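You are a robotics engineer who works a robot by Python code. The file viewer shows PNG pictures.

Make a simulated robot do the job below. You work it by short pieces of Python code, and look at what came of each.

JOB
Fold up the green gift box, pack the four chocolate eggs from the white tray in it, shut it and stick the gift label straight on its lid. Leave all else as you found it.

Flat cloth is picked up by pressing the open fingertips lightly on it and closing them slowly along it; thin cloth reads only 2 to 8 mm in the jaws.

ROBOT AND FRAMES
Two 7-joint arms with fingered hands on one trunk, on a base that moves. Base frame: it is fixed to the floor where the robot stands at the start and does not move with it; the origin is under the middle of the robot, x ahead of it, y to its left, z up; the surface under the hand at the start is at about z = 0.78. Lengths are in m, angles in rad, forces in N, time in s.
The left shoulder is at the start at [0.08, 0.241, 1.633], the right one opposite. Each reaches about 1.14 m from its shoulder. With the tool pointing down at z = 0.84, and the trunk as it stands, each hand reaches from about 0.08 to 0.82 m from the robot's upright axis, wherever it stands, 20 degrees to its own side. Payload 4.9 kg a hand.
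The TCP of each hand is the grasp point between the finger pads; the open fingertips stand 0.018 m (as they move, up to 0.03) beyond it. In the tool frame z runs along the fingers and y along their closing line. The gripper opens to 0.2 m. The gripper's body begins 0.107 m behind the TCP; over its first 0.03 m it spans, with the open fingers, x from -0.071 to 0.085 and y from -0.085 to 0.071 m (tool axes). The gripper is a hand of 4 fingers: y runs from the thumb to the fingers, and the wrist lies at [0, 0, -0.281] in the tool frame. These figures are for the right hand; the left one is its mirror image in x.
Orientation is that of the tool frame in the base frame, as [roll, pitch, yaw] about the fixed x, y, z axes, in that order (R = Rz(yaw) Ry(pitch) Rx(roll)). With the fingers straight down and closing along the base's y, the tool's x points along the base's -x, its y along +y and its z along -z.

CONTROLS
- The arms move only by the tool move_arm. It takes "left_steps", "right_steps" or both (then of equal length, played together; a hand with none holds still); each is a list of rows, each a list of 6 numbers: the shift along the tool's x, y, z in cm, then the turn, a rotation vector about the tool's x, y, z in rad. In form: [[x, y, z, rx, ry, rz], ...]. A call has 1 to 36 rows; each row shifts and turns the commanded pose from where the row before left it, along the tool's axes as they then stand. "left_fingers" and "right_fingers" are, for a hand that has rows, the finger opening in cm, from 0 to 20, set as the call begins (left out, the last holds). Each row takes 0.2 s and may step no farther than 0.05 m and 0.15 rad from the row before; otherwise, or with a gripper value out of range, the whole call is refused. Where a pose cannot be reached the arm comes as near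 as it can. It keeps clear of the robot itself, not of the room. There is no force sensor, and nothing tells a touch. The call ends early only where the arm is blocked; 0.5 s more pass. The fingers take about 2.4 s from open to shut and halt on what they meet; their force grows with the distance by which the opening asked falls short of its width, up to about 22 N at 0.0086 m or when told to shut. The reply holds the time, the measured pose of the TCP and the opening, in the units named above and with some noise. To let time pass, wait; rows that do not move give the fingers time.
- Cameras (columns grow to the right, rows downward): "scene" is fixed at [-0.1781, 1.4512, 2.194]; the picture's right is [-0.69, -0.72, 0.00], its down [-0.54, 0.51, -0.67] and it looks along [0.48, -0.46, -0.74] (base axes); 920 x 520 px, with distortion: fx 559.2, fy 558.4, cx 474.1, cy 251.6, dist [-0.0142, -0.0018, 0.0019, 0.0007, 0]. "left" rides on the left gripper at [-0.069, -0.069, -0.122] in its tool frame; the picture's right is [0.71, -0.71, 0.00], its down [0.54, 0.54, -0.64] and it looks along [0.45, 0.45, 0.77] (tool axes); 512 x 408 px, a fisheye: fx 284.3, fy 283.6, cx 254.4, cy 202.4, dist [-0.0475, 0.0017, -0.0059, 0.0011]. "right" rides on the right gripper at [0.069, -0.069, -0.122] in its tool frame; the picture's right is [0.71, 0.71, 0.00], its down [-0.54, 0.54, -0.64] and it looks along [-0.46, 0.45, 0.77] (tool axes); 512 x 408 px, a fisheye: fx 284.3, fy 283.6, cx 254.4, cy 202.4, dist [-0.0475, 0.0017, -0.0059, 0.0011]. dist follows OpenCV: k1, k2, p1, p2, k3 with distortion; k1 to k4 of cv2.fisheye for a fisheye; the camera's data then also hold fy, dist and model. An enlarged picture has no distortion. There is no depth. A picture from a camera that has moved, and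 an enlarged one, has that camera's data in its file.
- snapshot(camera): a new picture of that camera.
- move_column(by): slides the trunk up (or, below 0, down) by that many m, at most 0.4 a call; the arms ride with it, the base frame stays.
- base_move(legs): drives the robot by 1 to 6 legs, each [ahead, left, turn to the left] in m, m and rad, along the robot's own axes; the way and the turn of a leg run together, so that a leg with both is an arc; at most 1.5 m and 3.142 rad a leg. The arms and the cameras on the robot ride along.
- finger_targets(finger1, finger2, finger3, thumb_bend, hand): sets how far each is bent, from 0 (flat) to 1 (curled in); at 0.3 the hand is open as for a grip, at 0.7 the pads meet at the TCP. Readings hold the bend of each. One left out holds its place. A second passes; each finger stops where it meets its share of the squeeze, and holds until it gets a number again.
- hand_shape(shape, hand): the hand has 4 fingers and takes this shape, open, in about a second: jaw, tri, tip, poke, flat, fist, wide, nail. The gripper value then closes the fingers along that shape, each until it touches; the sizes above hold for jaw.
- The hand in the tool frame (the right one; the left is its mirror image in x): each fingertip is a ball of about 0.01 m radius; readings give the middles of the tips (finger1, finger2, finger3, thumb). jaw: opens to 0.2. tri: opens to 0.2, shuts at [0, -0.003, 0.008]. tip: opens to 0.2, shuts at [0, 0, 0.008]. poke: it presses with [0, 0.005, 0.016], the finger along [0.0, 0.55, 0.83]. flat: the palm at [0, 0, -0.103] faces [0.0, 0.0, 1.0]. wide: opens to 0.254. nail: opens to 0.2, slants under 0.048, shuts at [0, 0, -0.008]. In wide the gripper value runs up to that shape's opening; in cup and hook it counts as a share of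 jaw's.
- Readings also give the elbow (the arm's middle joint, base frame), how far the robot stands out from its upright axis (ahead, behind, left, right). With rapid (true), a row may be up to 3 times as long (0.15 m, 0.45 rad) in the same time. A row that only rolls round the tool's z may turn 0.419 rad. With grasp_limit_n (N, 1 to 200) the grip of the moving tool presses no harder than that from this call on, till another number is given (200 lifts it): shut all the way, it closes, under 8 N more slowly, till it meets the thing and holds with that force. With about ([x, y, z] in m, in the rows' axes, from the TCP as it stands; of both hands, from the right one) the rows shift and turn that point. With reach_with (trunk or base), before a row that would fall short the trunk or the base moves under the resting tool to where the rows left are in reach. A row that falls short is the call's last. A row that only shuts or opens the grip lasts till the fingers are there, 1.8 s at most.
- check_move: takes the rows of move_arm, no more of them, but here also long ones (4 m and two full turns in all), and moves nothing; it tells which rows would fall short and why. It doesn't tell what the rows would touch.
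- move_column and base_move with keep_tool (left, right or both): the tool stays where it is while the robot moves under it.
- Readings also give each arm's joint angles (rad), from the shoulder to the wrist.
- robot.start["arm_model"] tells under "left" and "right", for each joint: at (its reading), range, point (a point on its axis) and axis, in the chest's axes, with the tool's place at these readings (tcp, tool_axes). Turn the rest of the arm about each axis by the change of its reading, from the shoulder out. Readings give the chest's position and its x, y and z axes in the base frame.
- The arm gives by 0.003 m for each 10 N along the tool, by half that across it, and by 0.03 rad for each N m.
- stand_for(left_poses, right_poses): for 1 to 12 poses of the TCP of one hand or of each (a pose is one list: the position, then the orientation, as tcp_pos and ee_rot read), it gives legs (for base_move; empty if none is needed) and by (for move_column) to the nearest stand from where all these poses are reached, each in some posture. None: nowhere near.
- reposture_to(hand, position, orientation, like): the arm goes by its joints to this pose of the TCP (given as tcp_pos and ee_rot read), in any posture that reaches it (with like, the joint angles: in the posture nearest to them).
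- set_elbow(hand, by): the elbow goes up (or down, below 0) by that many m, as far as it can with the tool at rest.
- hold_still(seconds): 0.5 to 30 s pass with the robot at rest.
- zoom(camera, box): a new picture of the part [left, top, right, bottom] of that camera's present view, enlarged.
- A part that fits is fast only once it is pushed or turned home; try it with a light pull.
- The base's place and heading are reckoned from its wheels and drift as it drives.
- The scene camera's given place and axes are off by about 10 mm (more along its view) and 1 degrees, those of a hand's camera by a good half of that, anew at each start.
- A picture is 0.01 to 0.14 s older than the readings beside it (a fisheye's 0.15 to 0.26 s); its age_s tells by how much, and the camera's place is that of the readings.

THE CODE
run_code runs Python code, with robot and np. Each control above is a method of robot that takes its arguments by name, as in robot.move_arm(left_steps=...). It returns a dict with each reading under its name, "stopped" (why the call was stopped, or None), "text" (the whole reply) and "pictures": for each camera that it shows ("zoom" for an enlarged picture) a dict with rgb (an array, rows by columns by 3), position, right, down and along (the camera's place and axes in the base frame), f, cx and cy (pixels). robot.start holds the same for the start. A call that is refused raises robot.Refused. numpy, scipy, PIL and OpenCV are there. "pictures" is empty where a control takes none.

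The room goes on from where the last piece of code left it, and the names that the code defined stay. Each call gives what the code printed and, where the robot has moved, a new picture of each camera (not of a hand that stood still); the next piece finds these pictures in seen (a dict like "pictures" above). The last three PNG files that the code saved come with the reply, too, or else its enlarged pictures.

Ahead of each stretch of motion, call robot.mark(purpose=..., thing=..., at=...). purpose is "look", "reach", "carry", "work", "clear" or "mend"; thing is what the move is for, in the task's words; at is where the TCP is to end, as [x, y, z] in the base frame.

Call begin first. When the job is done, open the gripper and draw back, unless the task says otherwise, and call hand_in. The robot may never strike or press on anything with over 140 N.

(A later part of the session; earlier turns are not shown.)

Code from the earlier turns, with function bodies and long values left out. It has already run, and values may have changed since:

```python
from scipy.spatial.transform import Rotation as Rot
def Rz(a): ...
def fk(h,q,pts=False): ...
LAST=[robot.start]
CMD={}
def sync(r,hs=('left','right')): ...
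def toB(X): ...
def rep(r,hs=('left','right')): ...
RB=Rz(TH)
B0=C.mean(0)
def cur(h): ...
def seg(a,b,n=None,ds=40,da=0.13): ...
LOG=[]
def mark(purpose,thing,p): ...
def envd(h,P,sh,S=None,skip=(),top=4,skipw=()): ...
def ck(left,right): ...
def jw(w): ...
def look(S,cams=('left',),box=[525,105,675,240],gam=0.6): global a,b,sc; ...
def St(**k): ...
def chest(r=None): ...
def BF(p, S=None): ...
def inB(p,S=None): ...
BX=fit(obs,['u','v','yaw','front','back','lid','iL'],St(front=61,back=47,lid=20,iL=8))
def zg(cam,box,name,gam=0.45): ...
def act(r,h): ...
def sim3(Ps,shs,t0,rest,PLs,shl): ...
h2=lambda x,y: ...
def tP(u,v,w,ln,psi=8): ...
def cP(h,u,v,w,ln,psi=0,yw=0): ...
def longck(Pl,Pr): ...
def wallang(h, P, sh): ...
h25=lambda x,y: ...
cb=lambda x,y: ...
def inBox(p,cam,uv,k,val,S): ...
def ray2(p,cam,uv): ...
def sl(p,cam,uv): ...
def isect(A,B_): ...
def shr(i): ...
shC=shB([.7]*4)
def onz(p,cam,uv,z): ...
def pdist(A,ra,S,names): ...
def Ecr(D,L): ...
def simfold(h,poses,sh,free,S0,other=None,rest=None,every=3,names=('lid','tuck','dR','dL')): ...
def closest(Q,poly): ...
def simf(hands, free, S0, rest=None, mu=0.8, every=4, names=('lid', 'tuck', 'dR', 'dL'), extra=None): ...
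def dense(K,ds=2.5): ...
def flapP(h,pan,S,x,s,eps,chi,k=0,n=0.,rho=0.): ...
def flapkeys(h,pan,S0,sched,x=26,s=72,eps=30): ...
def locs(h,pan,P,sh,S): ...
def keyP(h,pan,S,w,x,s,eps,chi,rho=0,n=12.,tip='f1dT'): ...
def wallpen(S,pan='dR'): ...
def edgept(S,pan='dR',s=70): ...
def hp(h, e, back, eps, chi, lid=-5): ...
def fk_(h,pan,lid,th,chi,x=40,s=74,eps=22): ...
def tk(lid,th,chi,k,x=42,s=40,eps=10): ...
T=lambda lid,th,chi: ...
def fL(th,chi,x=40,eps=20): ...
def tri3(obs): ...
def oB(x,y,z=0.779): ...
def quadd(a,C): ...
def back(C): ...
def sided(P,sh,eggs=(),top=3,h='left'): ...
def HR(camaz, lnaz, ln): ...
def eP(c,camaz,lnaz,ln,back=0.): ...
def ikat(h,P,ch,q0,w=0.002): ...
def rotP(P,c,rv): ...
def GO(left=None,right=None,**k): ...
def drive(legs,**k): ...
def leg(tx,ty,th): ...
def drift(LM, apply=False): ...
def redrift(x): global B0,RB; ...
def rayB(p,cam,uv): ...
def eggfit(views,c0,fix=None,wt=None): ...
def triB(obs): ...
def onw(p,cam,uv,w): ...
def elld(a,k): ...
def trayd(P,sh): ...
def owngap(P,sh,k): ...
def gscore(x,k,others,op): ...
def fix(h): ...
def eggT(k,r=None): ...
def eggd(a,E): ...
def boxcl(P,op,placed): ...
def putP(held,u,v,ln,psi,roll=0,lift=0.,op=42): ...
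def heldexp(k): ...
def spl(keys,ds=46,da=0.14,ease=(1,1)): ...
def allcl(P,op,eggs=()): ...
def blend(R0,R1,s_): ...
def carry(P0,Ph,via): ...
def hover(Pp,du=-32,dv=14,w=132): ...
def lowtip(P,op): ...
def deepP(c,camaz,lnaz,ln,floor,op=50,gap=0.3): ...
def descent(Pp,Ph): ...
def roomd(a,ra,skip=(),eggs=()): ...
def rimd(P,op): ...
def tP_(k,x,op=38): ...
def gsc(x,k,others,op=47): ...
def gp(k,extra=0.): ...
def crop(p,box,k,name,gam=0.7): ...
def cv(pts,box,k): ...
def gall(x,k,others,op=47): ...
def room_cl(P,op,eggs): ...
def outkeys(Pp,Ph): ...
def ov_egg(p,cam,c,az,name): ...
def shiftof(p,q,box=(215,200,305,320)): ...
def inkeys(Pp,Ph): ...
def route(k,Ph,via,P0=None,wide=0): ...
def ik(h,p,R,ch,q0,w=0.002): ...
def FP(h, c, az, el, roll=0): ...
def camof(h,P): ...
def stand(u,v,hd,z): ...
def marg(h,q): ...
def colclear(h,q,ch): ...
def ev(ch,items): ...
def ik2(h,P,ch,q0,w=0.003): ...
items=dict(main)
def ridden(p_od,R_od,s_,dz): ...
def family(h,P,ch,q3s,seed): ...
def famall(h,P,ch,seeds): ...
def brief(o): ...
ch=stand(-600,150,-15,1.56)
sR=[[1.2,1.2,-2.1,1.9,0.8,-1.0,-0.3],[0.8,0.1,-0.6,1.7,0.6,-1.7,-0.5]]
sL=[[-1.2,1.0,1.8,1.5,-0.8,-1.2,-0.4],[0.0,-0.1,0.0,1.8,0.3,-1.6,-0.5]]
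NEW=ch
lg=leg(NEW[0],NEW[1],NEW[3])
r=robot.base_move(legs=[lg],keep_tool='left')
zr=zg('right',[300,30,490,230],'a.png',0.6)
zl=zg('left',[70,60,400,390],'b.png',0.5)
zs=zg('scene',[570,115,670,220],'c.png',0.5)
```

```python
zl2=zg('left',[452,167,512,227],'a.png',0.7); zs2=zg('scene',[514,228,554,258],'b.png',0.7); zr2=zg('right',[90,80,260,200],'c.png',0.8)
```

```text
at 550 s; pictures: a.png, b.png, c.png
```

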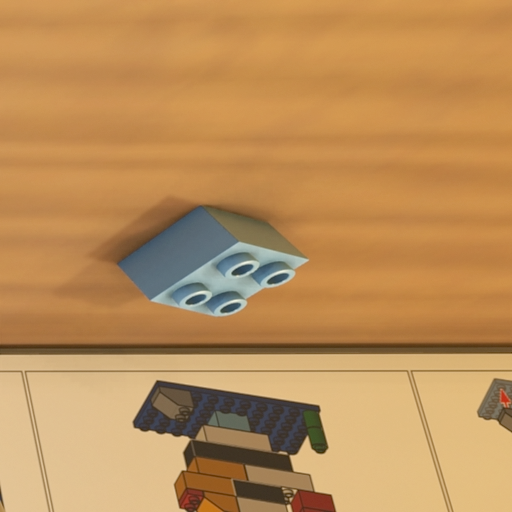

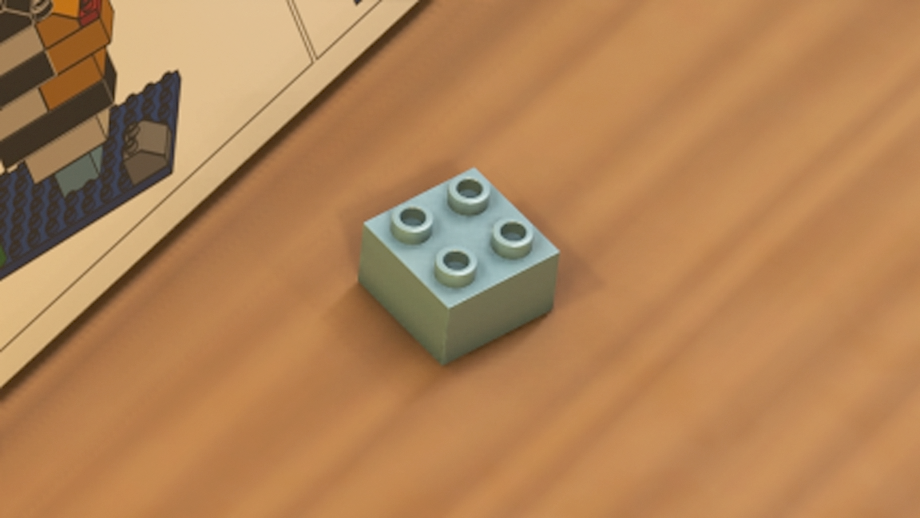

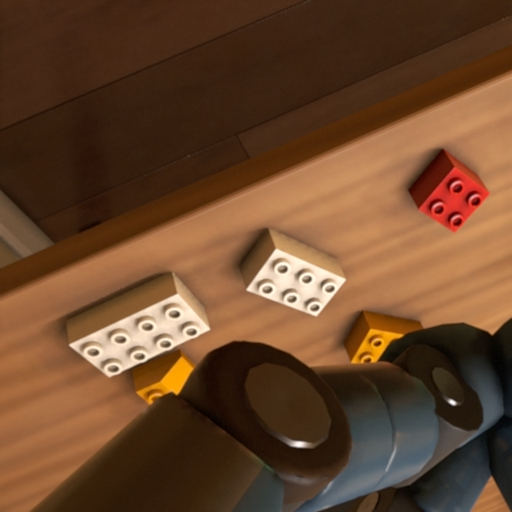

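```python
zs3=zg('scene',[655,125,695,160],'b.png',0.9)
```

```text
at 550 s; pictures: b.png
```

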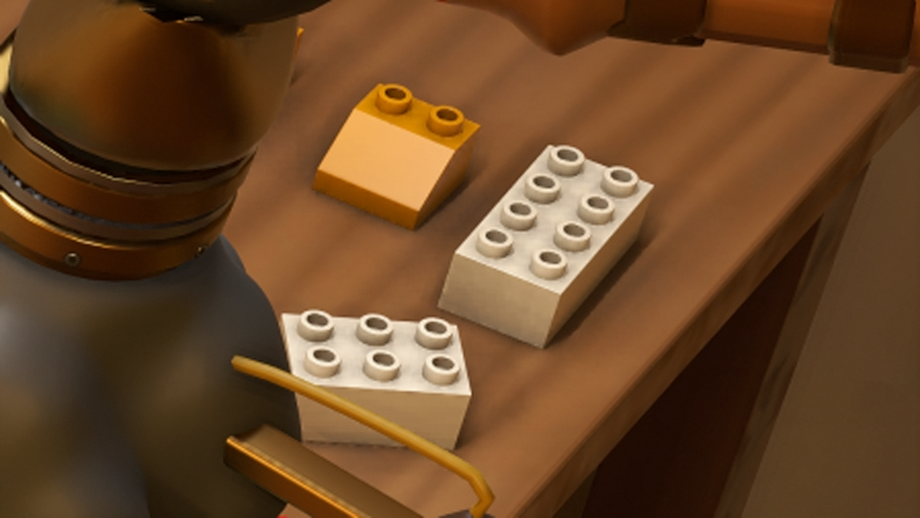

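```python
m_=lambda L:tuple(np.mean(L,0))
LM=[([(zl2,'left',(237.3,287.5)),(zs2,'scene',(461.8,225))],23.7),
    ([(zr2,'right',(142.3,340.6)),(zs3,'scene',m_([(566,155),(619,176),(542,181),(596,203),(519,209),(572,230),(494,236),(549,258)]))],23.7),
    ([(zr2,'right',m_([(283,268),(306,278),(329,288),(267,288),(291,297),(314,307)])),(zs3,'scene',m_([(315,320),(374,323),(434,326),(323,355),(382,358),(442,362)]))],23.7),
    ([(zl,'left',(374,101)),(zr,'right',(198,181)),(zs,'scene',(411,490))],0.)]
x,Xs=drift(LM); redrift(x); print([(toB(X_)*1000).round(1) for X_ in Xs])
print(act(LAST[0],'left')[0]); look(BX,('left','right'),box=[545,85,675,225])
```

```text
drift mm [-0.5 -5.6] deg -0.11 res [0.4 0.5 0.2 0.3 0.4 0.4 0.2 0.2 0.2 1.1 2.7 0.6 2.2]
[array([ 52.3, 398.7,  23.9]), array([-154.2, -444.4,   23.1]), array([-135.8, -356.7,   23.4]), array([-97.9, 111.6,   3.1])]
[-128.93330457   45.2955209   149.9       ]
at 550 s; pictures: o1.png, o3.png, o2.png
```

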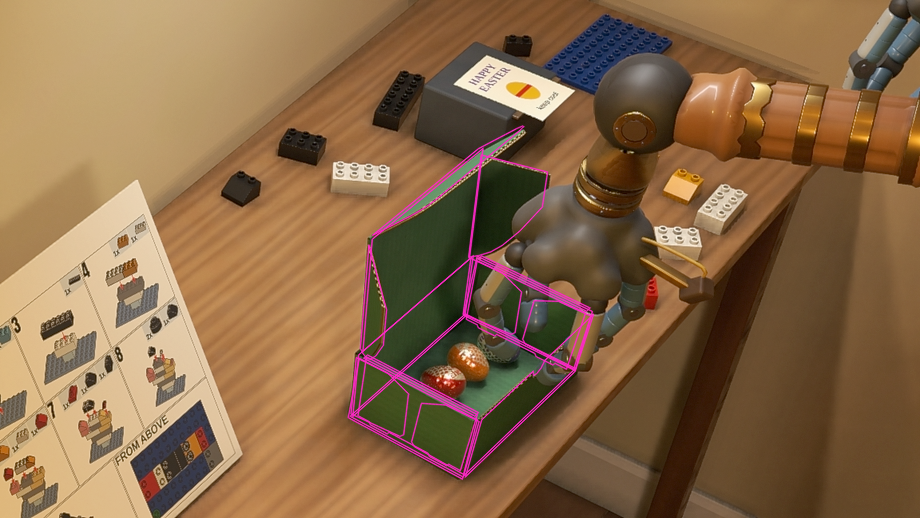

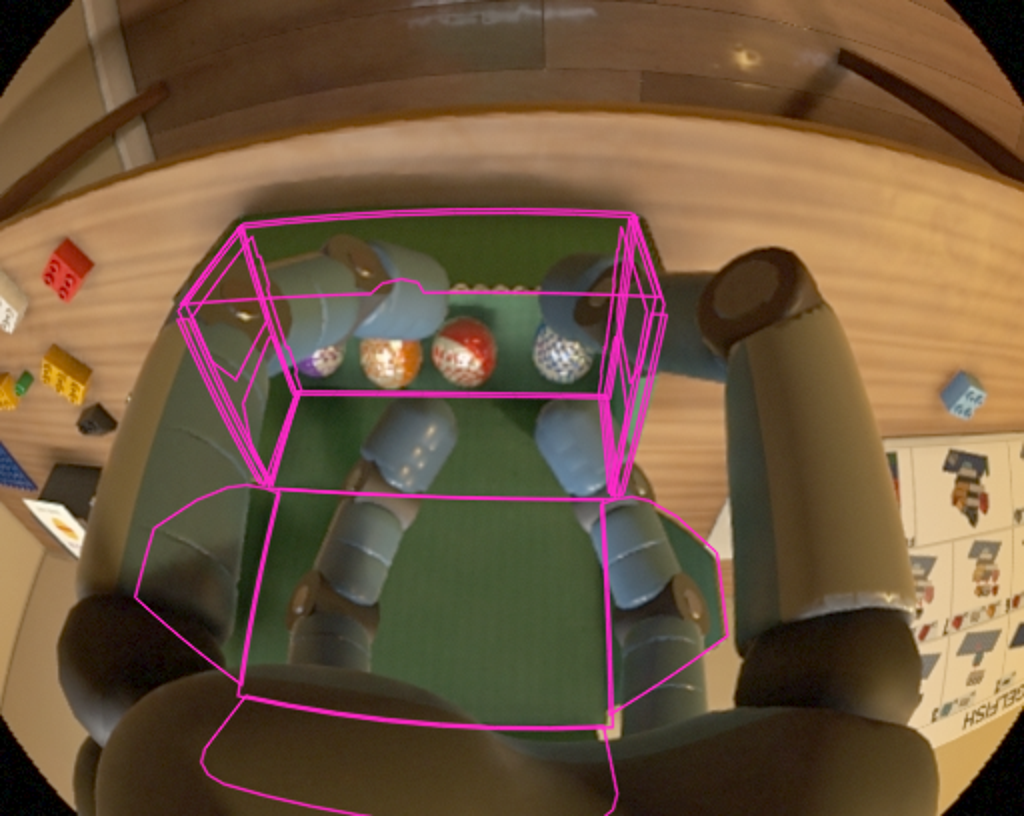

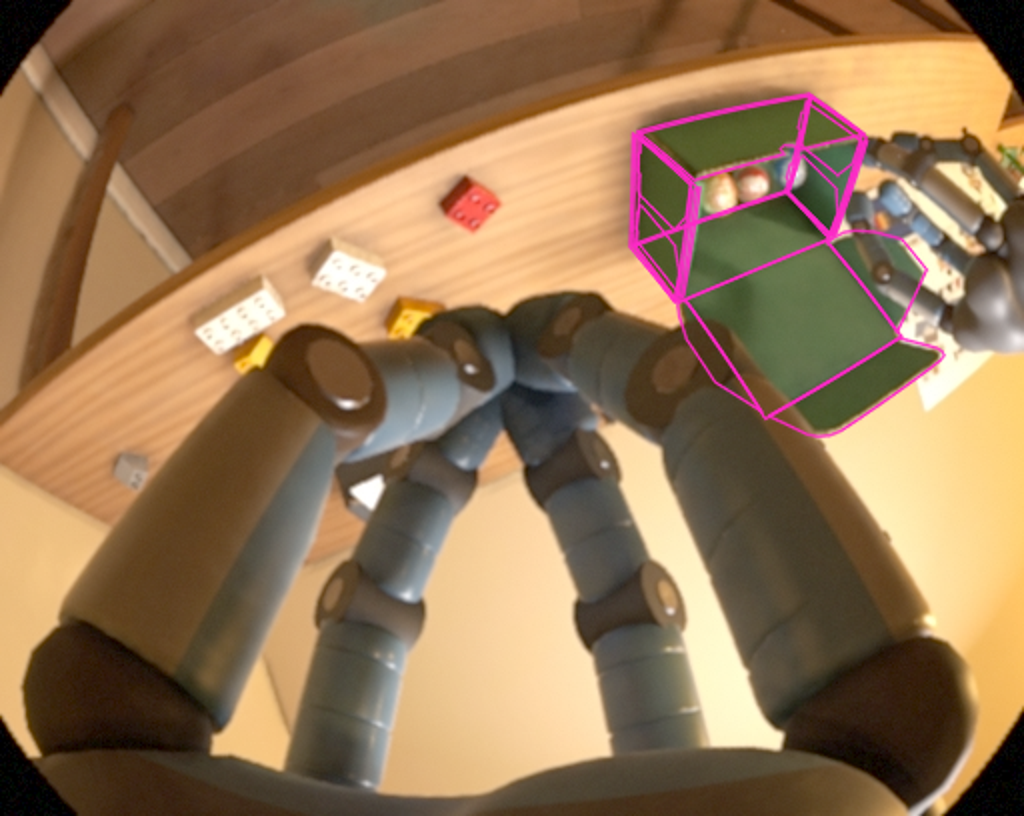

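```python
def selfm(h,P,ch,q0,sg,n=60,step=0.08):
    Rc=Rz(ch[3]); pc=Rc.T@(B0+RB@(P[0]/1000)-np.array(ch[:3])); Rq=Rc.T@RB@P[1]
    def e(q): T_,RT_=fk(h,q); return np.r_[T_-pc,0.3*Rot.from_matrix(RT_@Rq.T).as_rotvec()]
    def J(q): e0=e(q); return np.stack([(e(q+1e-5*np.eye(7)[i])-e0)/1e-5 for i in range(7)],1)
    q=np.array(q0,float); out=[]; prev=None
    for i in range(n):
        for _ in range(6 if i==0 else 2): q=q-np.linalg.pinv(J(q))@e(q)
        nv=np.linalg.svd(J(q))[2][-1]
        if prev is None:
            dz=fk(h,q+0.01*nv,True)[2][3][2]-fk(h,q,True)[2][3][2]; nv=nv*np.sign(dz)*sg
        elif nv@prev<0: nv=-nv
        out.append((q.copy(),fk(h,q,True)[2][3],marg(h,q),colclear(h,q,ch))); prev=nv; q=q+step*nv
    return out
def showm(o,every=6):
    for q,e,m,c_ in o[::every]: print('  ',q.round(2),e.round(2),'m',m.min().round(2),m.argmin()+1,'col',round(c_,2))
c=chest(); qL=LAST[0]['left_joint angles']; qR=LAST[0]['right_joint angles']
print('left here'); showm(selfm('left',cur('left'),c,qL,-1))
def follow(h,ps,q0,ch=None):
    ch=ch or chest(); q=np.array(q0,float); out=[]
    for P in ps: q,e1,e2,el=ikat(h,P,ch,q,0.004); out.append((q,e1,el))
    return out
PLv=cP('left',-70,200,170,25,5); q=follow('left',seg(cur('left'),PLv,8),qL)[-1]; print('left via',q); showm(selfm('left',PLv,c,q[0],-1))
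PRv=cP('right',40,-190,175,50,0); q=follow('right',seg(cur('right'),PRv,8),qR)[-1]; print('right pre',q); showm(selfm('right',PRv,c,q[0],-1))
```

```text
left here
   [-1.7   0.94  2.03  1.93 -0.76 -1.34 -1.1 ] [ 0.07 -0.11 -0.28] m 0.17 1 col 0.13
   [-1.86  0.68  1.91  1.93 -0.6  -1.53 -0.85] [ 0.04 -0.03 -0.36] m 0.01 1 col 0.05
   [-2.01  0.41  1.83  1.93 -0.4  -1.68 -0.59] [ 0.04  0.07 -0.41] m -0.15 1 col 0.08
   [-2.25  0.17  1.87  1.93 -0.2  -1.76 -0.34] [ 0.07  0.17 -0.44] m -0.38 1 col 0.18
   [-2.59  0.08  2.13  1.93 -0.11 -1.77 -0.23] [ 0.08  0.21 -0.45] m -0.73 1 col 0.22
   [-2.94  0.05  2.45  1.93 -0.08 -1.78 -0.19] [ 0.09  0.22 -0.45] m -1.08 1 col 0.24
   [-3.29  0.04  2.79  1.93 -0.07 -1.78 -0.17] [ 0.09  0.23 -0.45] m -1.42 1 col 0.24
   [-3.63  0.04  3.12  1.93 -0.05 -1.78 -0.15] [ 0.1   0.23 -0.45] m -1.77 1 col 0.25
   [-3.98  0.04  3.45  1.93 -0.04 -1.78 -0.14] [ 0.1   0.24 -0.45] m -2.11 1 col 0.26
   [-4.32  0.05  3.78  1.93 -0.02 -1.78 -0.12] [ 0.1   0.24 -0.45] m -2.46 1 col 0.26
left via (array([-1.30735746,  0.73257202,  2.09055991,  2.06343278, -0.25325135,
       -1.88698361, -1.55944769]), np.float64(0.006299065296364127), array([-430.81984794,   74.53606819,  439.21357697]))
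   [-1.31  0.73  2.09  2.06 -0.25 -1.89 -1.56] [ 0.18 -0.02 -0.35] m 0.12 6 col 0.18
   [-1.52  0.51  2.09  2.06 -0.02 -1.92 -1.28] [ 0.12  0.04 -0.4 ] m 0.08 6 col 0.13
   [-1.81  0.33  2.21  2.06  0.18 -1.9  -1.04] [ 0.08  0.11 -0.43] m 0.06 1 col 0.14
   [-2.15  0.23  2.45  2.06  0.31 -1.87 -0.88] [ 0.06  0.17 -0.44] m -0.28 1 col 0.18
   [-2.51  0.19  2.74  2.06  0.38 -1.84 -0.79] [ 0.05  0.2  -0.45] m -0.64 1 col 0.21
   [-2.87  0.17  3.05  2.06  0.44 -1.81 -0.73] [ 0.04  0.23 -0.45] m -1.0 1 col 0.23
   [-3.22  0.17  3.36  2.06  0.48 -1.78 -0.67] [ 0.04  0.25 -0.45] m -1.36 1 col 0.26
   [-3.58  0.2   3.66  2.06  0.53 -1.74 -0.6 ] [ 0.04  0.28 -0.45] m -1.71 1 col 0.29
   [-3.94  0.26  3.94  2.06  0.61 -1.68 -0.51] [ 0.04  0.33 -0.44] m -2.07 1 col 0.33
   [-4.28  0.4   4.14  2.06  0.71 -1.57 -0.35] [ 0.04  0.4  -0.42] m -2.41 1 col 0.4
right pre (array([ 0.9957203 ,  0.93100175, -1.73114821,  1.22394791,  1.9282017 ,
       -1.17995245, -0.89212079]), np.float64(0.029790146342138717), array([-443.33358823, -431.961454  ,  514.28435795]))
   [ 1.    0.93 -1.73  1.22  1.93 -1.18 -0.89] [ 0.3  -0.51 -0.27] m 0.83 6 col 0.6
   [ 1.    0.75 -1.46  1.22  1.65 -1.37 -0.85] [ 0.28 -0.48 -0.32] m 0.63 6 col 0.55
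   [ 0.93  0.58 -1.14  1.22  1.4  -1.56 -0.86] [ 0.26 -0.43 -0.36] m 0.45 6 col 0.5
   [ 0.77  0.47 -0.79  1.22  1.19 -1.7  -0.9 ] [ 0.26 -0.38 -0.38] m 0.3 6 col 0.46
   [ 0.55  0.4  -0.42  1.22  1.02 -1.81 -0.95] [ 0.26 -0.33 -0.39] m 0.2 6 col 0.43
   [ 0.31  0.38 -0.05  1.22  0.86 -1.89 -1.02] [ 0.27 -0.3  -0.4 ] m 0.11 6 col 0.4
   [ 0.06  0.39  0.31  1.22  0.7  -1.96 -1.09] [ 0.28 -0.27 -0.4 ] m 0.04 6 col 0.39
   [-0.16  0.44  0.67  1.22  0.51 -2.03 -1.19] [ 0.3  -0.23 -0.39] m -0.02 6 col 0.38
   [-0.33  0.53  1.01  1.22  0.27 -2.08 -1.33] [ 0.32 -0.19 -0.37] m -0.07 6 col 0.37
   [-0.43  0.66  1.3   1.22 -0.02 -2.1  -1.5 ] [ 0.35 -0.16 -0.34] m -0.09 6 col 0.38
at 550 s; pictures: none, as the robot has not moved
```

```python
def touchv(h,u,w,ln,psi,yw_,S,pan):
    sg=1 if h=='left' else -1; lo,hi=80,220
    for _ in range(16):
        m=(lo+hi)/2; L_,D,na=locs(h,pan,cP(h,u,sg*m,w,ln,psi,yw_),shC,S)
        if D.min()<0 or (L_[na.index('f1dT'),1]>0 and m<100): lo=m
        else: hi=m
    L_,D,na=locs(h,pan,cP(h,u,sg*hi,w,ln,psi,yw_),shC,S); i=D.argmin(); return hi,na[i],L_[i].round(0),np.sort(D)[:3].round(1)
for ln,yw_ in ((50,0),(58,0),(55,-15)):
  print('lean',ln,'yaw',yw_)
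  for ph in (48,60,72,84,92,97):
    S=St(dL=ph,lid=0); o_=[]
    for u in (50,42,34,26):
        v_,n_,L_,D=touchv('left',u,160,ln,0,yw_,S,'dL'); o_.append('u%d v%.0f %s h%.0f s%.0f'%(u,v_,n_,L_[0],L_[2]))
    print('  ',ph,' | '.join(o_))
```

```text
lean 50 yaw 0
   48 u50 v158 f1d h76 s99 | u42 v160 f1d h77 s91 | u34 v160 f1dT h78 s82 | u26 v159 f2dT h73 s83
   60 u50 v142 f1d h64 s99 | u42 v146 f1d h73 s99 | u34 v148 f1d h75 s90 | u26 v149 f1dT h76 s82
   72 u50 v128 f1d h55 s99 | u42 v131 f1d h64 s99 | u34 v133 f1d h66 s90 | u26 v135 f1d h74 s89
   84 u50 v118 f1d h44 s91 | u42 v119 f1d h52 s91 | u34 v120 f1d h60 s90 | u26 v121 f1d h68 s89
   92 u50 v113 f2dT h22 s85 | u42 v113 f2dT h30 s84 | u34 v113 f2dT h38 s83 | u26 v112 f2dT h46 s83
   97 u50 v112 f2d h16 s93 | u42 v111 f2d h24 s93 | u34 v110 f2d h33 s92 | u26 v109 f2d h41 s91
lean 58 yaw 0
   48 u50 v155 f1d h69 s92 | u42 v158 f1d h77 s91 | u34 v159 f1dT h78 s83 | u26 v158 f2dT h73 s83
   60 u50 v139 f1d h64 s99 | u42 v143 f1d h66 s91 | u34 v146 f1d h75 s90 | u26 v148 f1dT h76 s82
   72 u50 v126 f1d h49 s92 | u42 v129 f1d h58 s91 | u34 v132 f1d h66 s90 | u26 v134 f1dT h68 s82
   84 u50 v117 f1dT h38 s84 | u42 v118 f1dT h46 s83 | u34 v119 f1dT h54 s83 | u26 v120 f1dT h62 s82
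   92 u50 v112 f2dT h22 s85 | u42 v112 f2dT h30 s85 | u34 v112 f2dT h38 s84 | u26 v112 f2dT h46 s83
   97 u50 v111 f2dT h21 s85 | u42 v110 f2dT h29 s85 | u34 v109 f2dT h37 s84 | u26 v108 f2dT h45 s83
lean 55 yaw -15
   48 u50 v152 f1d h69 s92 | u42 v156 f1dT h72 s83 | u34 v158 f1dT h78 s83 | u26 v161 f2dT h74 s83
   60 u50 v136 f1d h57 s92 | u42 v141 f1d h66 s91 | u34 v144 f1dT h69 s83 | u26 v146 f1dT h76 s82
   72 u50 v124 f1dT h43 s84 | u42 v127 f1dT h52 s83 | u34 v130 f1dT h60 s83 | u26 v132 f1dT h68 s82
   84 u50 v118 f2dT h25 s85 | u42 v119 f2dT h33 s84 | u34 v119 f2dT h41 s84 | u26 v120 f2dT h49 s83
   92 u50 v115 f2d h18 s93 | u42 v115 f2d h26 s93 | u34 v115 f2d h34 s92 | u26 v114 f2d h42 s92
   97 u50 v114 f2d h17 s93 | u42 v113 f2d h25 s93 | u34 v112 f2d h33 s92 | u26 v111 f2d h41 s92
at 550 s; pictures: none, as the robot has not moved
```

```python
def jpath(h,q0,q1,sh,n=9):
    c=chest(); o_=[]
    for s_ in np.linspace(0,1,n):
        qq=np.array(q0)+(np.array(q1)-q0)*s_; T_,RT_=fk(h,qq); P=(toB(Rz(c[3])@T_+c[:3])*1000,RB.T@Rz(c[3])@RT_); o_.append((P[0].round(0).tolist(),envd(h,P,sh,top=1)[0],round(colclear(h,qq,c),2)))
    return o_
for PLv in (cP('left',-50,210,175,45,0),):
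    for q,cst,e in family('left',PLv,c,[0.,0.5,0.9],[0.0,-0.1,0.0,1.8,0.3,-1.6,-0.5]):
        print(q.round(2),marg('left',q).min().round(2)); 
        for t in jpath('left',qL,q,jw(44)): print('    ',t)
for PLv in (cP('left',20,205,170,25,0),cP('left',55,200,168,35,0),cP('left',58,185,166,55,0)):
    q=follow('left',seg(cur('left'),cP('left',-60,170,165,15,5),5)+seg(cP('left',-60,170,165,15,5),PLv,6),qL)[-1]; print('left via',q); showm(selfm('left',PLv,c,q[0],-1,n=66))
```

```text
[ 0.38 -0.06  0.    1.84  0.8  -1.89 -0.81] 0.12
     ([-131.0, 47.0, 152.0], (57.5, 'f3dT', 'front'), np.float64(0.13))
     ([23.0, 68.0, 224.0], (0.1, 'f2dT', 'tuck'), np.float64(0.17))
     ([128.0, 114.0, 292.0], (69.6, 'f1p', 'tuck'), np.float64(0.22))
     ([185.0, 163.0, 334.0], (67.6, 'f3dT', 'CARD'), np.float64(0.27))
     ([199.0, 206.0, 340.0], (69.2, 'f3dT', 'CARD'), np.float64(0.3))
     ([174.0, 238.0, 311.0], (55.6, 'f3dT', 'CARD'), np.float64(0.31))
     ([115.0, 255.0, 261.0], (77.2, 'f3d', 'CARD'), np.float64(0.31))
     ([29.0, 248.0, 210.0], (89.6, 'f1dT', 'dL'), np.float64(0.3))
     ([-70.0, 212.0, 181.0], (64.4, 'f2d', 'dL'), np.float64(0.26))
[-0.15 -0.07  0.5   1.84  0.84 -1.86 -0.78] 0.15
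     ([-131.0, 47.0, 152.0], (57.5, 'f3dT', 'front'), np.float64(0.13))
     ([-8.0, 61.0, 201.0], (-11.0, 'f2m', 'tuck'), np.float64(0.15))
     ([80.0, 90.0, 248.0], (11.0, 'f1p', 'tuck'), np.float64(0.19))
     ([133.0, 123.0, 281.0], (66.8, 'f1p', 'tuck'), np.float64(0.22))
     ([151.0, 155.0, 292.0], (59.1, 'f3d', 'CARD'), np.float64(0.25))
     ([137.0, 182.0, 278.0], (63.2, 'f3d', 'CARD'), np.float64(0.27))
     ([93.0, 203.0, 248.0], (84.0, 'f3m', 'CARD'), np.float64(0.28))
     ([22.0, 215.0, 210.0], (59.6, 'f1dT', 'dL'), np.float64(0.28))
     ([-70.0, 212.0, 181.0], (64.4, 'f2d', 'dL'), np.float64(0.27))
[-0.6  -0.11  0.9   1.84  0.89 -1.82 -0.74] 0.19
     ([-131.0, 47.0, 152.0], (57.5, 'f3dT', 'front'), np.float64(0.13))
     ([-34.0, 58.0, 183.0], (-13.5, 'f2p', 'tuck'), np.float64(0.14))
     ([40.0, 77.0, 213.0], (-3.8, 'thdT', 'dL'), np.float64(0.16))
     ([86.0, 99.0, 237.0], (6.5, 'f1p', 'tuck'), np.float64(0.18))
     ([104.0, 123.0, 248.0], (30.8, 'f1m', 'tuck'), np.float64(0.21))
     ([96.0, 146.0, 243.0], (41.9, 'f1m', 'tuck'), np.float64(0.23))
     ([63.0, 170.0, 226.0], (43.5, 'f1dT', 'dL'), np.float64(0.26))
     ([7.0, 192.0, 203.0], (41.2, 'f1dT', 'dL'), np.float64(0.28))
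     ([-70.0, 212.0, 181.0], (64.4, 'f2d', 'dL'), np.float64(0.29))
left via (array([-0.98250351,  0.75625798,  1.79467155,  1.80150464, -0.41228755,
       -1.88846477, -1.50154736]), np.float64(0.00725420726710657), array([-332.74056707,   87.055101  ,  454.14224534]))
   [-0.98  0.76  1.79  1.8  -0.41 -1.89 -1.5 ] [ 0.28  0.02 -0.33] m 0.12 6 col 0.28
   [-1.04  0.52  1.63  1.8  -0.14 -1.96 -1.24] [ 0.22  0.07 -0.39] m 0.05 6 col 0.23
   [-1.02  0.31  1.42  1.8   0.13 -1.96 -0.99] [ 0.18  0.14 -0.42] m 0.05 6 col 0.23
   [-0.82  0.16  1.1   1.8   0.3  -1.92 -0.82] [ 0.16  0.2  -0.44] m 0.08 6 col 0.26
   [-0.52  0.11  0.75  1.8   0.38 -1.9  -0.75] [ 0.16  0.23 -0.44] m 0.11 6 col 0.28
   [-0.2   0.09  0.4   1.8   0.42 -1.88 -0.71] [ 0.15  0.24 -0.44] m 0.12 6 col 0.29
   [ 0.12  0.08  0.05  1.8   0.45 -1.87 -0.68] [ 0.15  0.25 -0.44] m 0.14 6 col 0.3
   [ 0.45  0.09 -0.3   1.8   0.48 -1.86 -0.65] [ 0.15  0.27 -0.44] m 0.15 6 col 0.3
   [ 0.77  0.1  -0.65  1.8   0.52 -1.84 -0.62] [ 0.15  0.28 -0.44] m 0.17 6 col 0.32
   [ 1.08  0.14 -1.01  1.8   0.57 -1.81 -0.57] [ 0.15  0.3  -0.44] m 0.2 6 col 0.34
   [ 1.32  0.26 -1.35  1.8   0.69 -1.73 -0.46] [ 0.14  0.35 -0.43] m 0.28 6 col 0.38
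left via (array([-0.79718263,  0.78349233,  1.75249012,  1.64638381, -0.34080682,
       -1.93778035, -1.53882612]), np.float64(0.010329275758994906), array([-279.8143759 ,  107.92133267,  463.78465689]))
   [-0.8   0.78  1.75  1.65 -0.34 -1.94 -1.54] [ 0.32  0.05 -0.32] m 0.07 6 col 0.32
   [-0.83  0.57  1.56  1.65 -0.05 -1.98 -1.3 ] [ 0.27  0.09 -0.38] m 0.02 6 col 0.29
   [-0.77  0.38  1.31  1.65  0.22 -1.96 -1.07] [ 0.23  0.15 -0.41] m 0.04 6 col 0.27
   [-0.58  0.25  0.98  1.65  0.41 -1.92 -0.91] [ 0.2   0.2  -0.43] m 0.09 6 col 0.29
   [-0.3   0.18  0.63  1.65  0.52 -1.88 -0.82] [ 0.19  0.23 -0.43] m 0.13 6 col 0.3
   [ 0.01  0.16  0.27  1.65  0.58 -1.84 -0.77] [ 0.19  0.25 -0.43] m 0.16 6 col 0.31
   [ 0.32  0.15 -0.09  1.65  0.64 -1.81 -0.72] [ 0.18  0.27 -0.44] m 0.19 6 col 0.33
   [ 0.63  0.17 -0.45  1.65  0.7  -1.78 -0.68] [ 0.18  0.29 -0.43] m 0.23 6 col 0.34
   [ 0.93  0.21 -0.81  1.65  0.77 -1.73 -0.62] [ 0.17  0.32 -0.43] m 0.28 6 col 0.36
   [ 1.18  0.31 -1.16  1.65  0.89 -1.64 -0.54] [ 0.17  0.37 -0.42] m 0.37 6 col 0.4
   [ 1.3   0.49 -1.48  1.65  1.07 -1.46 -0.42] [ 0.17  0.44 -0.39] m 0.54 6 col 0.47
left via (array([-0.50438173,  1.00806629,  2.02954189,  1.44539176, -0.56770654,
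       -1.97713   , -1.86876557]), np.float64(0.022278997871744238), array([-176.2861917 ,  130.06502028,  532.12343704]))
   [-0.5   1.01  2.03  1.45 -0.57 -1.98 -1.87] [ 0.42  0.1  -0.25] m 0.03 6 col 0.43
   [-0.59  0.83  1.85  1.45 -0.25 -2.06 -1.65] [ 0.36  0.1  -0.31] m -0.05 6 col 0.38
   [-0.64  0.64  1.65  1.45  0.07 -2.08 -1.43] [ 0.31  0.12 -0.36] m -0.07 6 col 0.33
   [-0.63  0.46  1.43  1.45  0.38 -2.03 -1.21] [ 0.26  0.15 -0.4 ] m -0.03 6 col 0.31
   [-0.51  0.31  1.12  1.45  0.63 -1.95 -1.05] [ 0.23  0.2  -0.42] m 0.06 6 col 0.3
   [-0.27  0.22  0.76  1.45  0.78 -1.88 -0.96] [ 0.21  0.24 -0.43] m 0.13 6 col 0.31
   [ 0.01  0.19  0.4   1.45  0.88 -1.82 -0.9 ] [ 0.2   0.26 -0.43] m 0.18 6 col 0.33
   [ 0.31  0.17  0.04  1.45  0.95 -1.78 -0.87] [ 0.19  0.28 -0.43] m 0.23 6 col 0.34
   [ 0.62  0.18 -0.33  1.45  1.02 -1.73 -0.83] [ 0.18  0.3  -0.43] m 0.28 6 col 0.35
   [ 0.91  0.21 -0.69  1.45  1.09 -1.67 -0.8 ] [ 0.17  0.33 -0.43] m 0.34 6 col 0.37
   [ 1.16  0.29 -1.06  1.45  1.21 -1.57 -0.76] [ 0.17  0.36 -0.42] m 0.44 6 col 0.4
at 550 s; pictures: none, as the robot has not moved
```

```python
PLv=cP('left',15,208,160,22,12); PRv=cP('right',52,-205,168,50,0)
def two(kl,kr,ds=44):
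    a_=spl(kl,ds=ds); b_=spl(kr,ds=ds); n=max(len(a_),len(b_))
    def res(keys,n):
        for d_ in np.linspace(ds,2,120):
            o_=spl(keys,ds=d_,da=0.14*d_/ds)
            if len(o_)>=n: return o_
    return (a_ if len(a_)==n else res(kl,n)),(b_ if len(b_)==n else res(kr,n))
kl=[cur('left'),cP('left',-85,120,152,8,9),cP('left',-50,185,157,16,11),PLv]
kr=[cur('right'),(BF((-70,-255,205)),blend(cur('right')[1],PRv[1],0.55)),PRv]
rl,rr=two(kl,kr); print(len(rl),len(rr),ck(rl,rr))
for a_,b_ in zip(rl,rr): print(inB(a_[0]).round(0),envd('left',a_,jw(30),top=1),inB(b_[0]).round(0),envd('right',b_,shC,top=1))
print([np.round(x[0],2) for x in follow('right',rr,qR)[-1:]],[np.round(x[0],2) for x in follow('left',rl,qL)[-1:]])
```

```text
9 9 every row is in reach
[-89.  55. 152.] [(56.3, 'f3dT', 'front')] [-187. -306.  250.] [(230.7, 'f3dT', 'BRICK')]
[-90.  77. 155.] [(56.8, 'f3dT', 'sL')] [-163. -295.  240.] [(210.3, 'f3dT', 'BRICK')]
[-88. 108. 158.] [(61.3, 'f3dT', 'sL')] [-130. -280.  226.] [(185.4, 'f3dT', 'BRICK')]
[-82. 138. 161.] [(68.2, 'f2dT', 'sL')] [ -95. -265.  213.] [(152.1, 'f2d', 'dR')]
[-69. 167. 163.] [(58.1, 'f2m', 'dL')] [ -60. -251.  202.] [(116.4, 'f2d', 'dR')]
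[-48. 189. 165.] [(41.8, 'f2m', 'dL')] [ -24. -238.  192.] [(83.6, 'f2d', 'dR')]
[-20. 203. 166.] [(29.8, 'f2m', 'dL')] [  12. -225.  182.] [(58.7, 'f2d', 'dR')]
[  1. 209. 167.] [(29.6, 'f2m', 'dL')] [  37. -216.  176.] [(48.5, 'f1dT', 'dR')]
[ 13. 211. 167.] [(32.3, 'f2d', 'dL')] [  52. -211.  173.] [(44.4, 'f1d', 'dR')]
[array([ 0.96,  0.93, -1.7 ,  1.14,  1.95, -1.21, -0.95])] [array([-1.21,  0.67,  1.94,  1.93, -0.2 , -1.74, -1.5 ])]
at 550 s; pictures: scene
```

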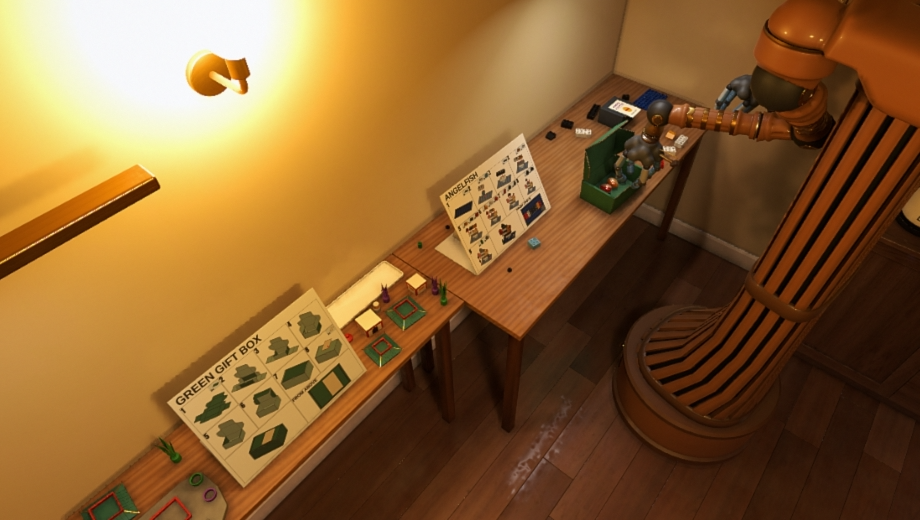

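```python
mark('reach','side flaps of the green gift box',PLv[0])
r=GO(left=rl,right=rr,lf=0,grasp_limit_n=200); print(r['left_elbow'],r['right_elbow'])
look(BX,('left','right'),box=[545,85,675,225])
```

```text
t 553.1 stopped None base [0.0842, 0.0052, -0.029] chest z 1.5631
  left tcpB [ -5.6 201.8 166.1] err [ 1.6  2.1 -1.2] [-1.  2.  1.] w 0.0 wide [0.69, 0.69, 0.69, 0.7]
    tipsB [[-12.1, 192.1, 158.3], [1.8, 191.3, 161.8], [4.2, 204.4, 156.4], [-9.3, 203.7, 155.0]] q [-1.201, 0.719, 1.97, 1.955, -0.227, -1.738, -1.559]
  right tcpB [ -21.3 -223.1  173.8] err [0.  0.8 0.7] [-1. -1.  2.] w 0.0 wide [0.69, 0.7, 0.69, 0.7]
    tipsB [[-27.6, -210.1, 174.5], [-14.2, -213.3, 172.8], [-13.2, -221.3, 161.6], [-26.7, -219.5, 164.0]] q [0.981, 0.965, -1.756, 1.183, 1.986, -1.173, -0.941]
[0.3041, -0.0075, 1.2171] [0.3839, -0.5219, 1.3012]
at 553 s; pictures: scene, right, left, o1.png, o3.png, o2.png
```

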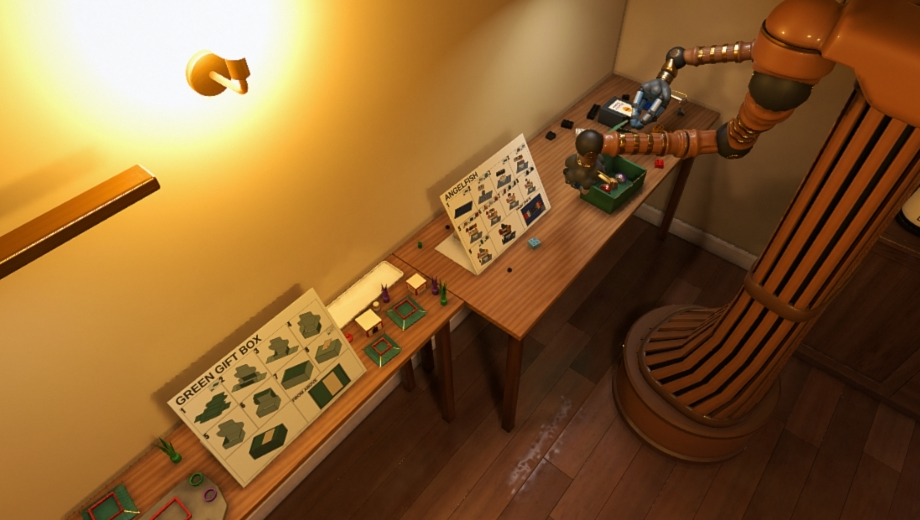

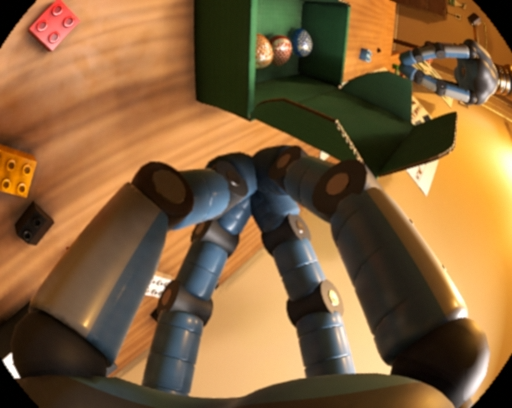

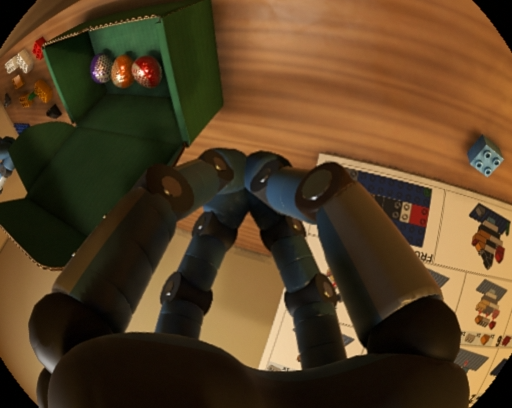

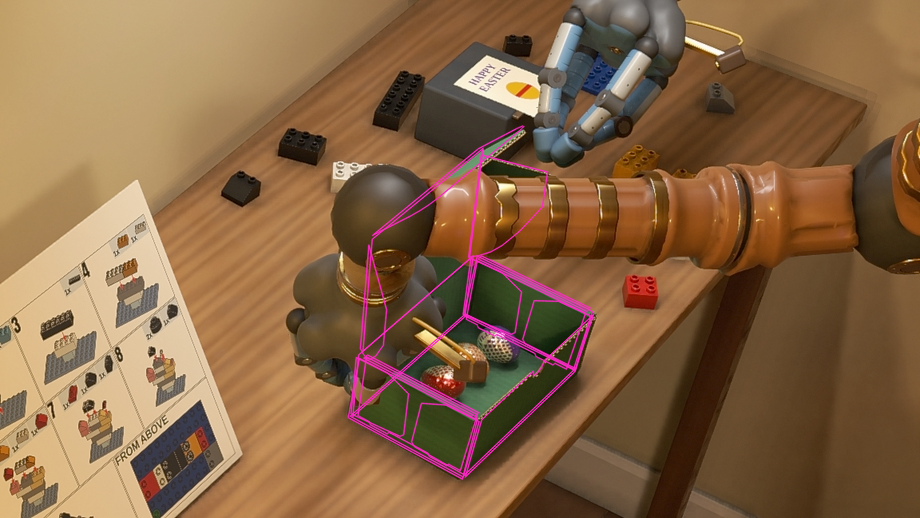

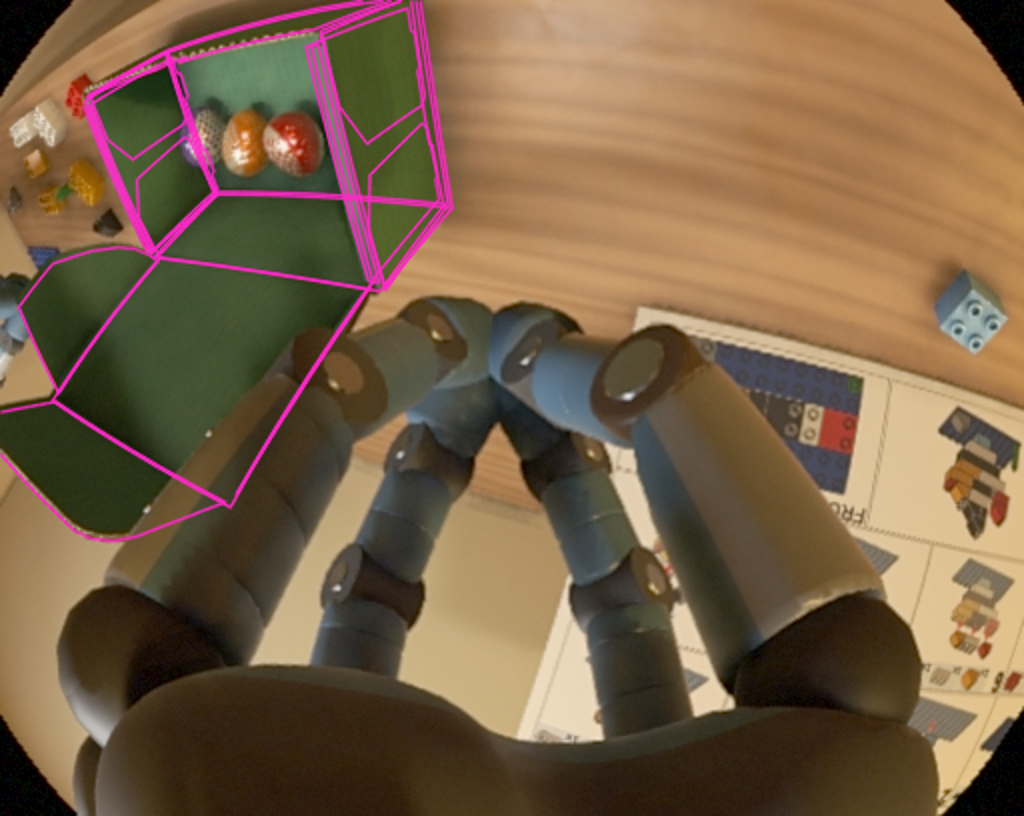

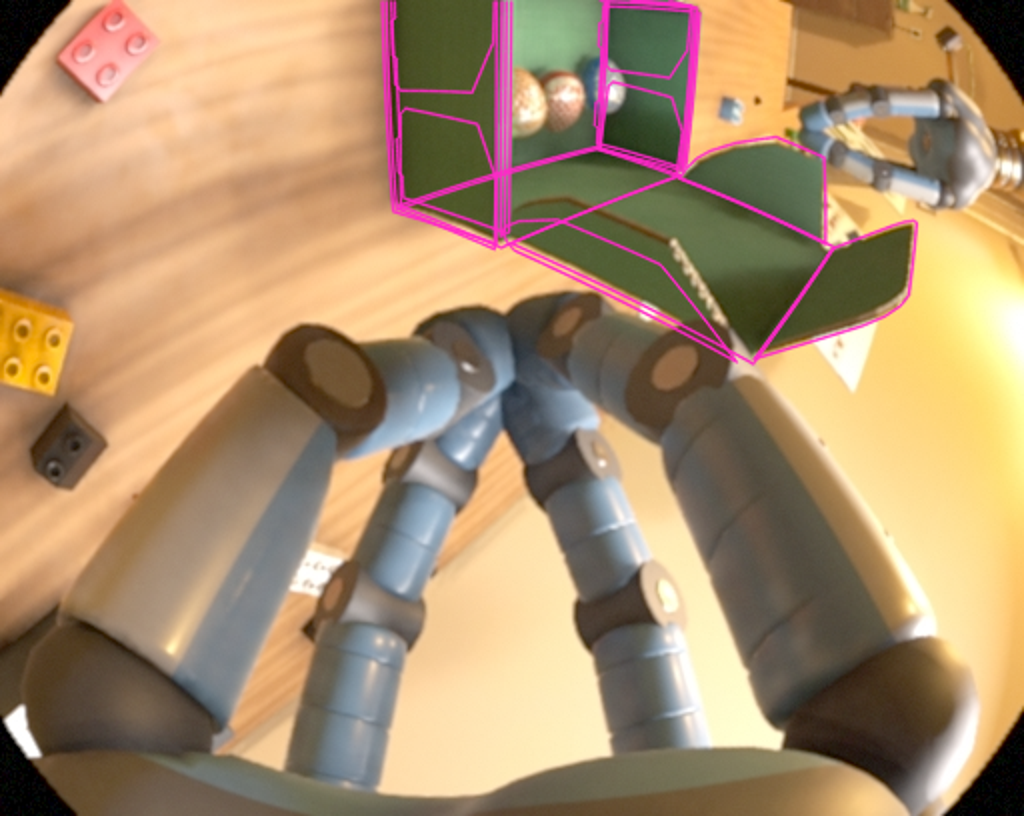

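```python
r=robot.set_elbow(hand='left',by=-0.12); LOG.append(r); rep(r,('left',)); print(r['left_elbow'])
r=robot.set_elbow(hand='right',by=-0.12); LOG.append(r); rep(r,('right',)); print(r['right_elbow'])
zr=zg('right',[180,0,480,220],'a.png',0.6); zl=zg('left',[0,0,250,280],'b.png',0.55); zs=zg('scene',[570,115,670,220],'c.png',0.5)
```

```text
t 555.2 stopped None base [0.0841, 0.0052, -0.029] chest z 1.5636
  left tcpB [ -4.5 202.4 165.8] err [ 2.7  2.7 -1.5] [2. 2. 3.] w 0.0 wide [0.69, 0.69, 0.69, 0.7]
    tipsB [[-10.9, 192.8, 157.9], [3.0, 192.0, 161.5], [5.3, 205.0, 156.1], [-8.1, 204.3, 154.7]] q [-1.667, 0.216, 1.984, 1.953, 0.223, -1.735, -0.976]
[0.2009, 0.1624, 1.1233]
t 557.5 stopped None base [0.0841, 0.0052, -0.029] chest z 1.5633
  right tcpB [ -23.2 -222.   173.8] err [-1.9  1.9  0.7] [1. 0. 1.] w 0.0 wide [0.69, 0.7, 0.69, 0.7]
    tipsB [[-29.5, -208.9, 174.5], [-16.1, -212.2, 172.8], [-15.1, -220.2, 161.6], [-28.5, -218.3, 164.0]] q [0.78, 0.504, -0.813, 1.182, 1.22, -1.689, -0.925]
[0.3431, -0.3879, 1.1849]
at 557 s; pictures: scene, a.png, b.png, c.png
```

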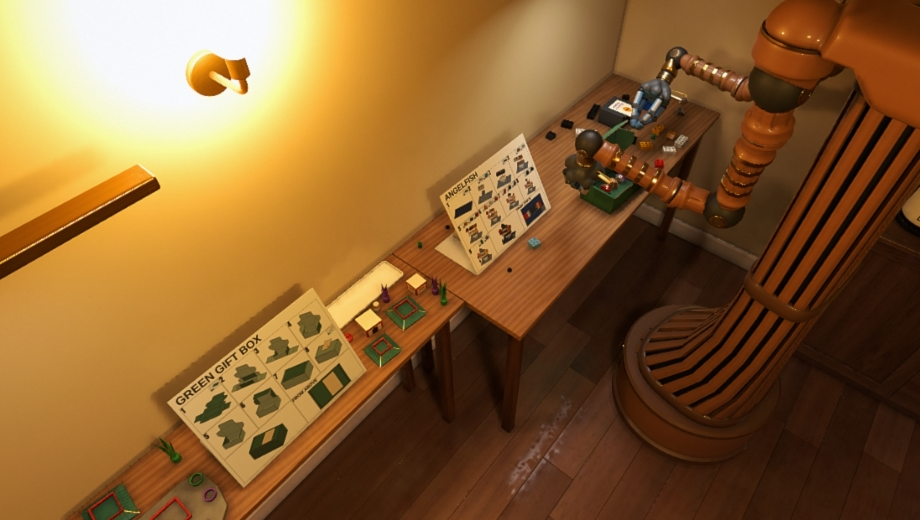

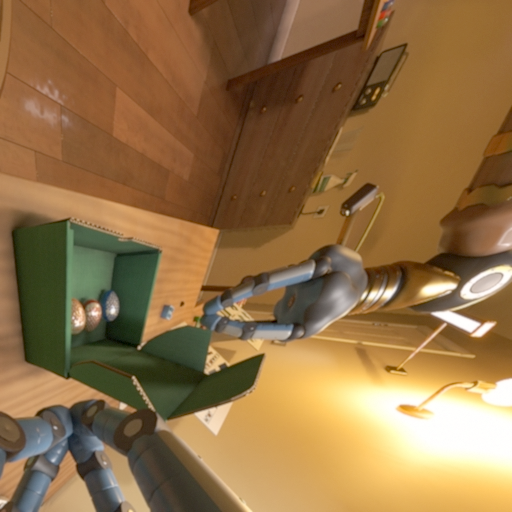

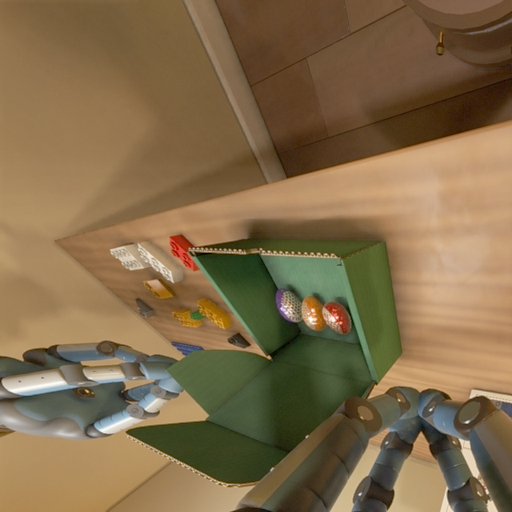

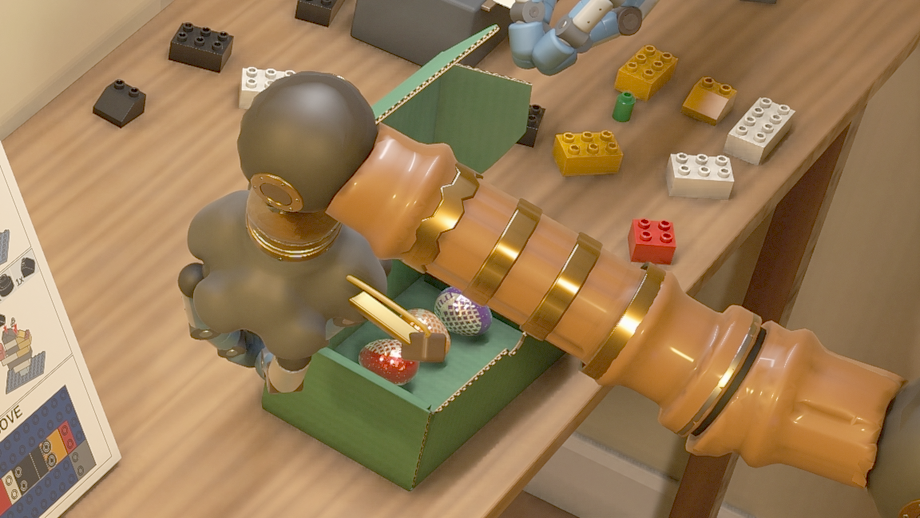

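```python
zr=zg('right',[190,20,390,200],'a.png',0.6); zl=zg('left',[20,0,240,170],'b.png',0.55); zr2=zg('right',[330,50,470,190],'c.png',0.6)
```

```text
at 557 s; pictures: a.png, b.png, c.png
```

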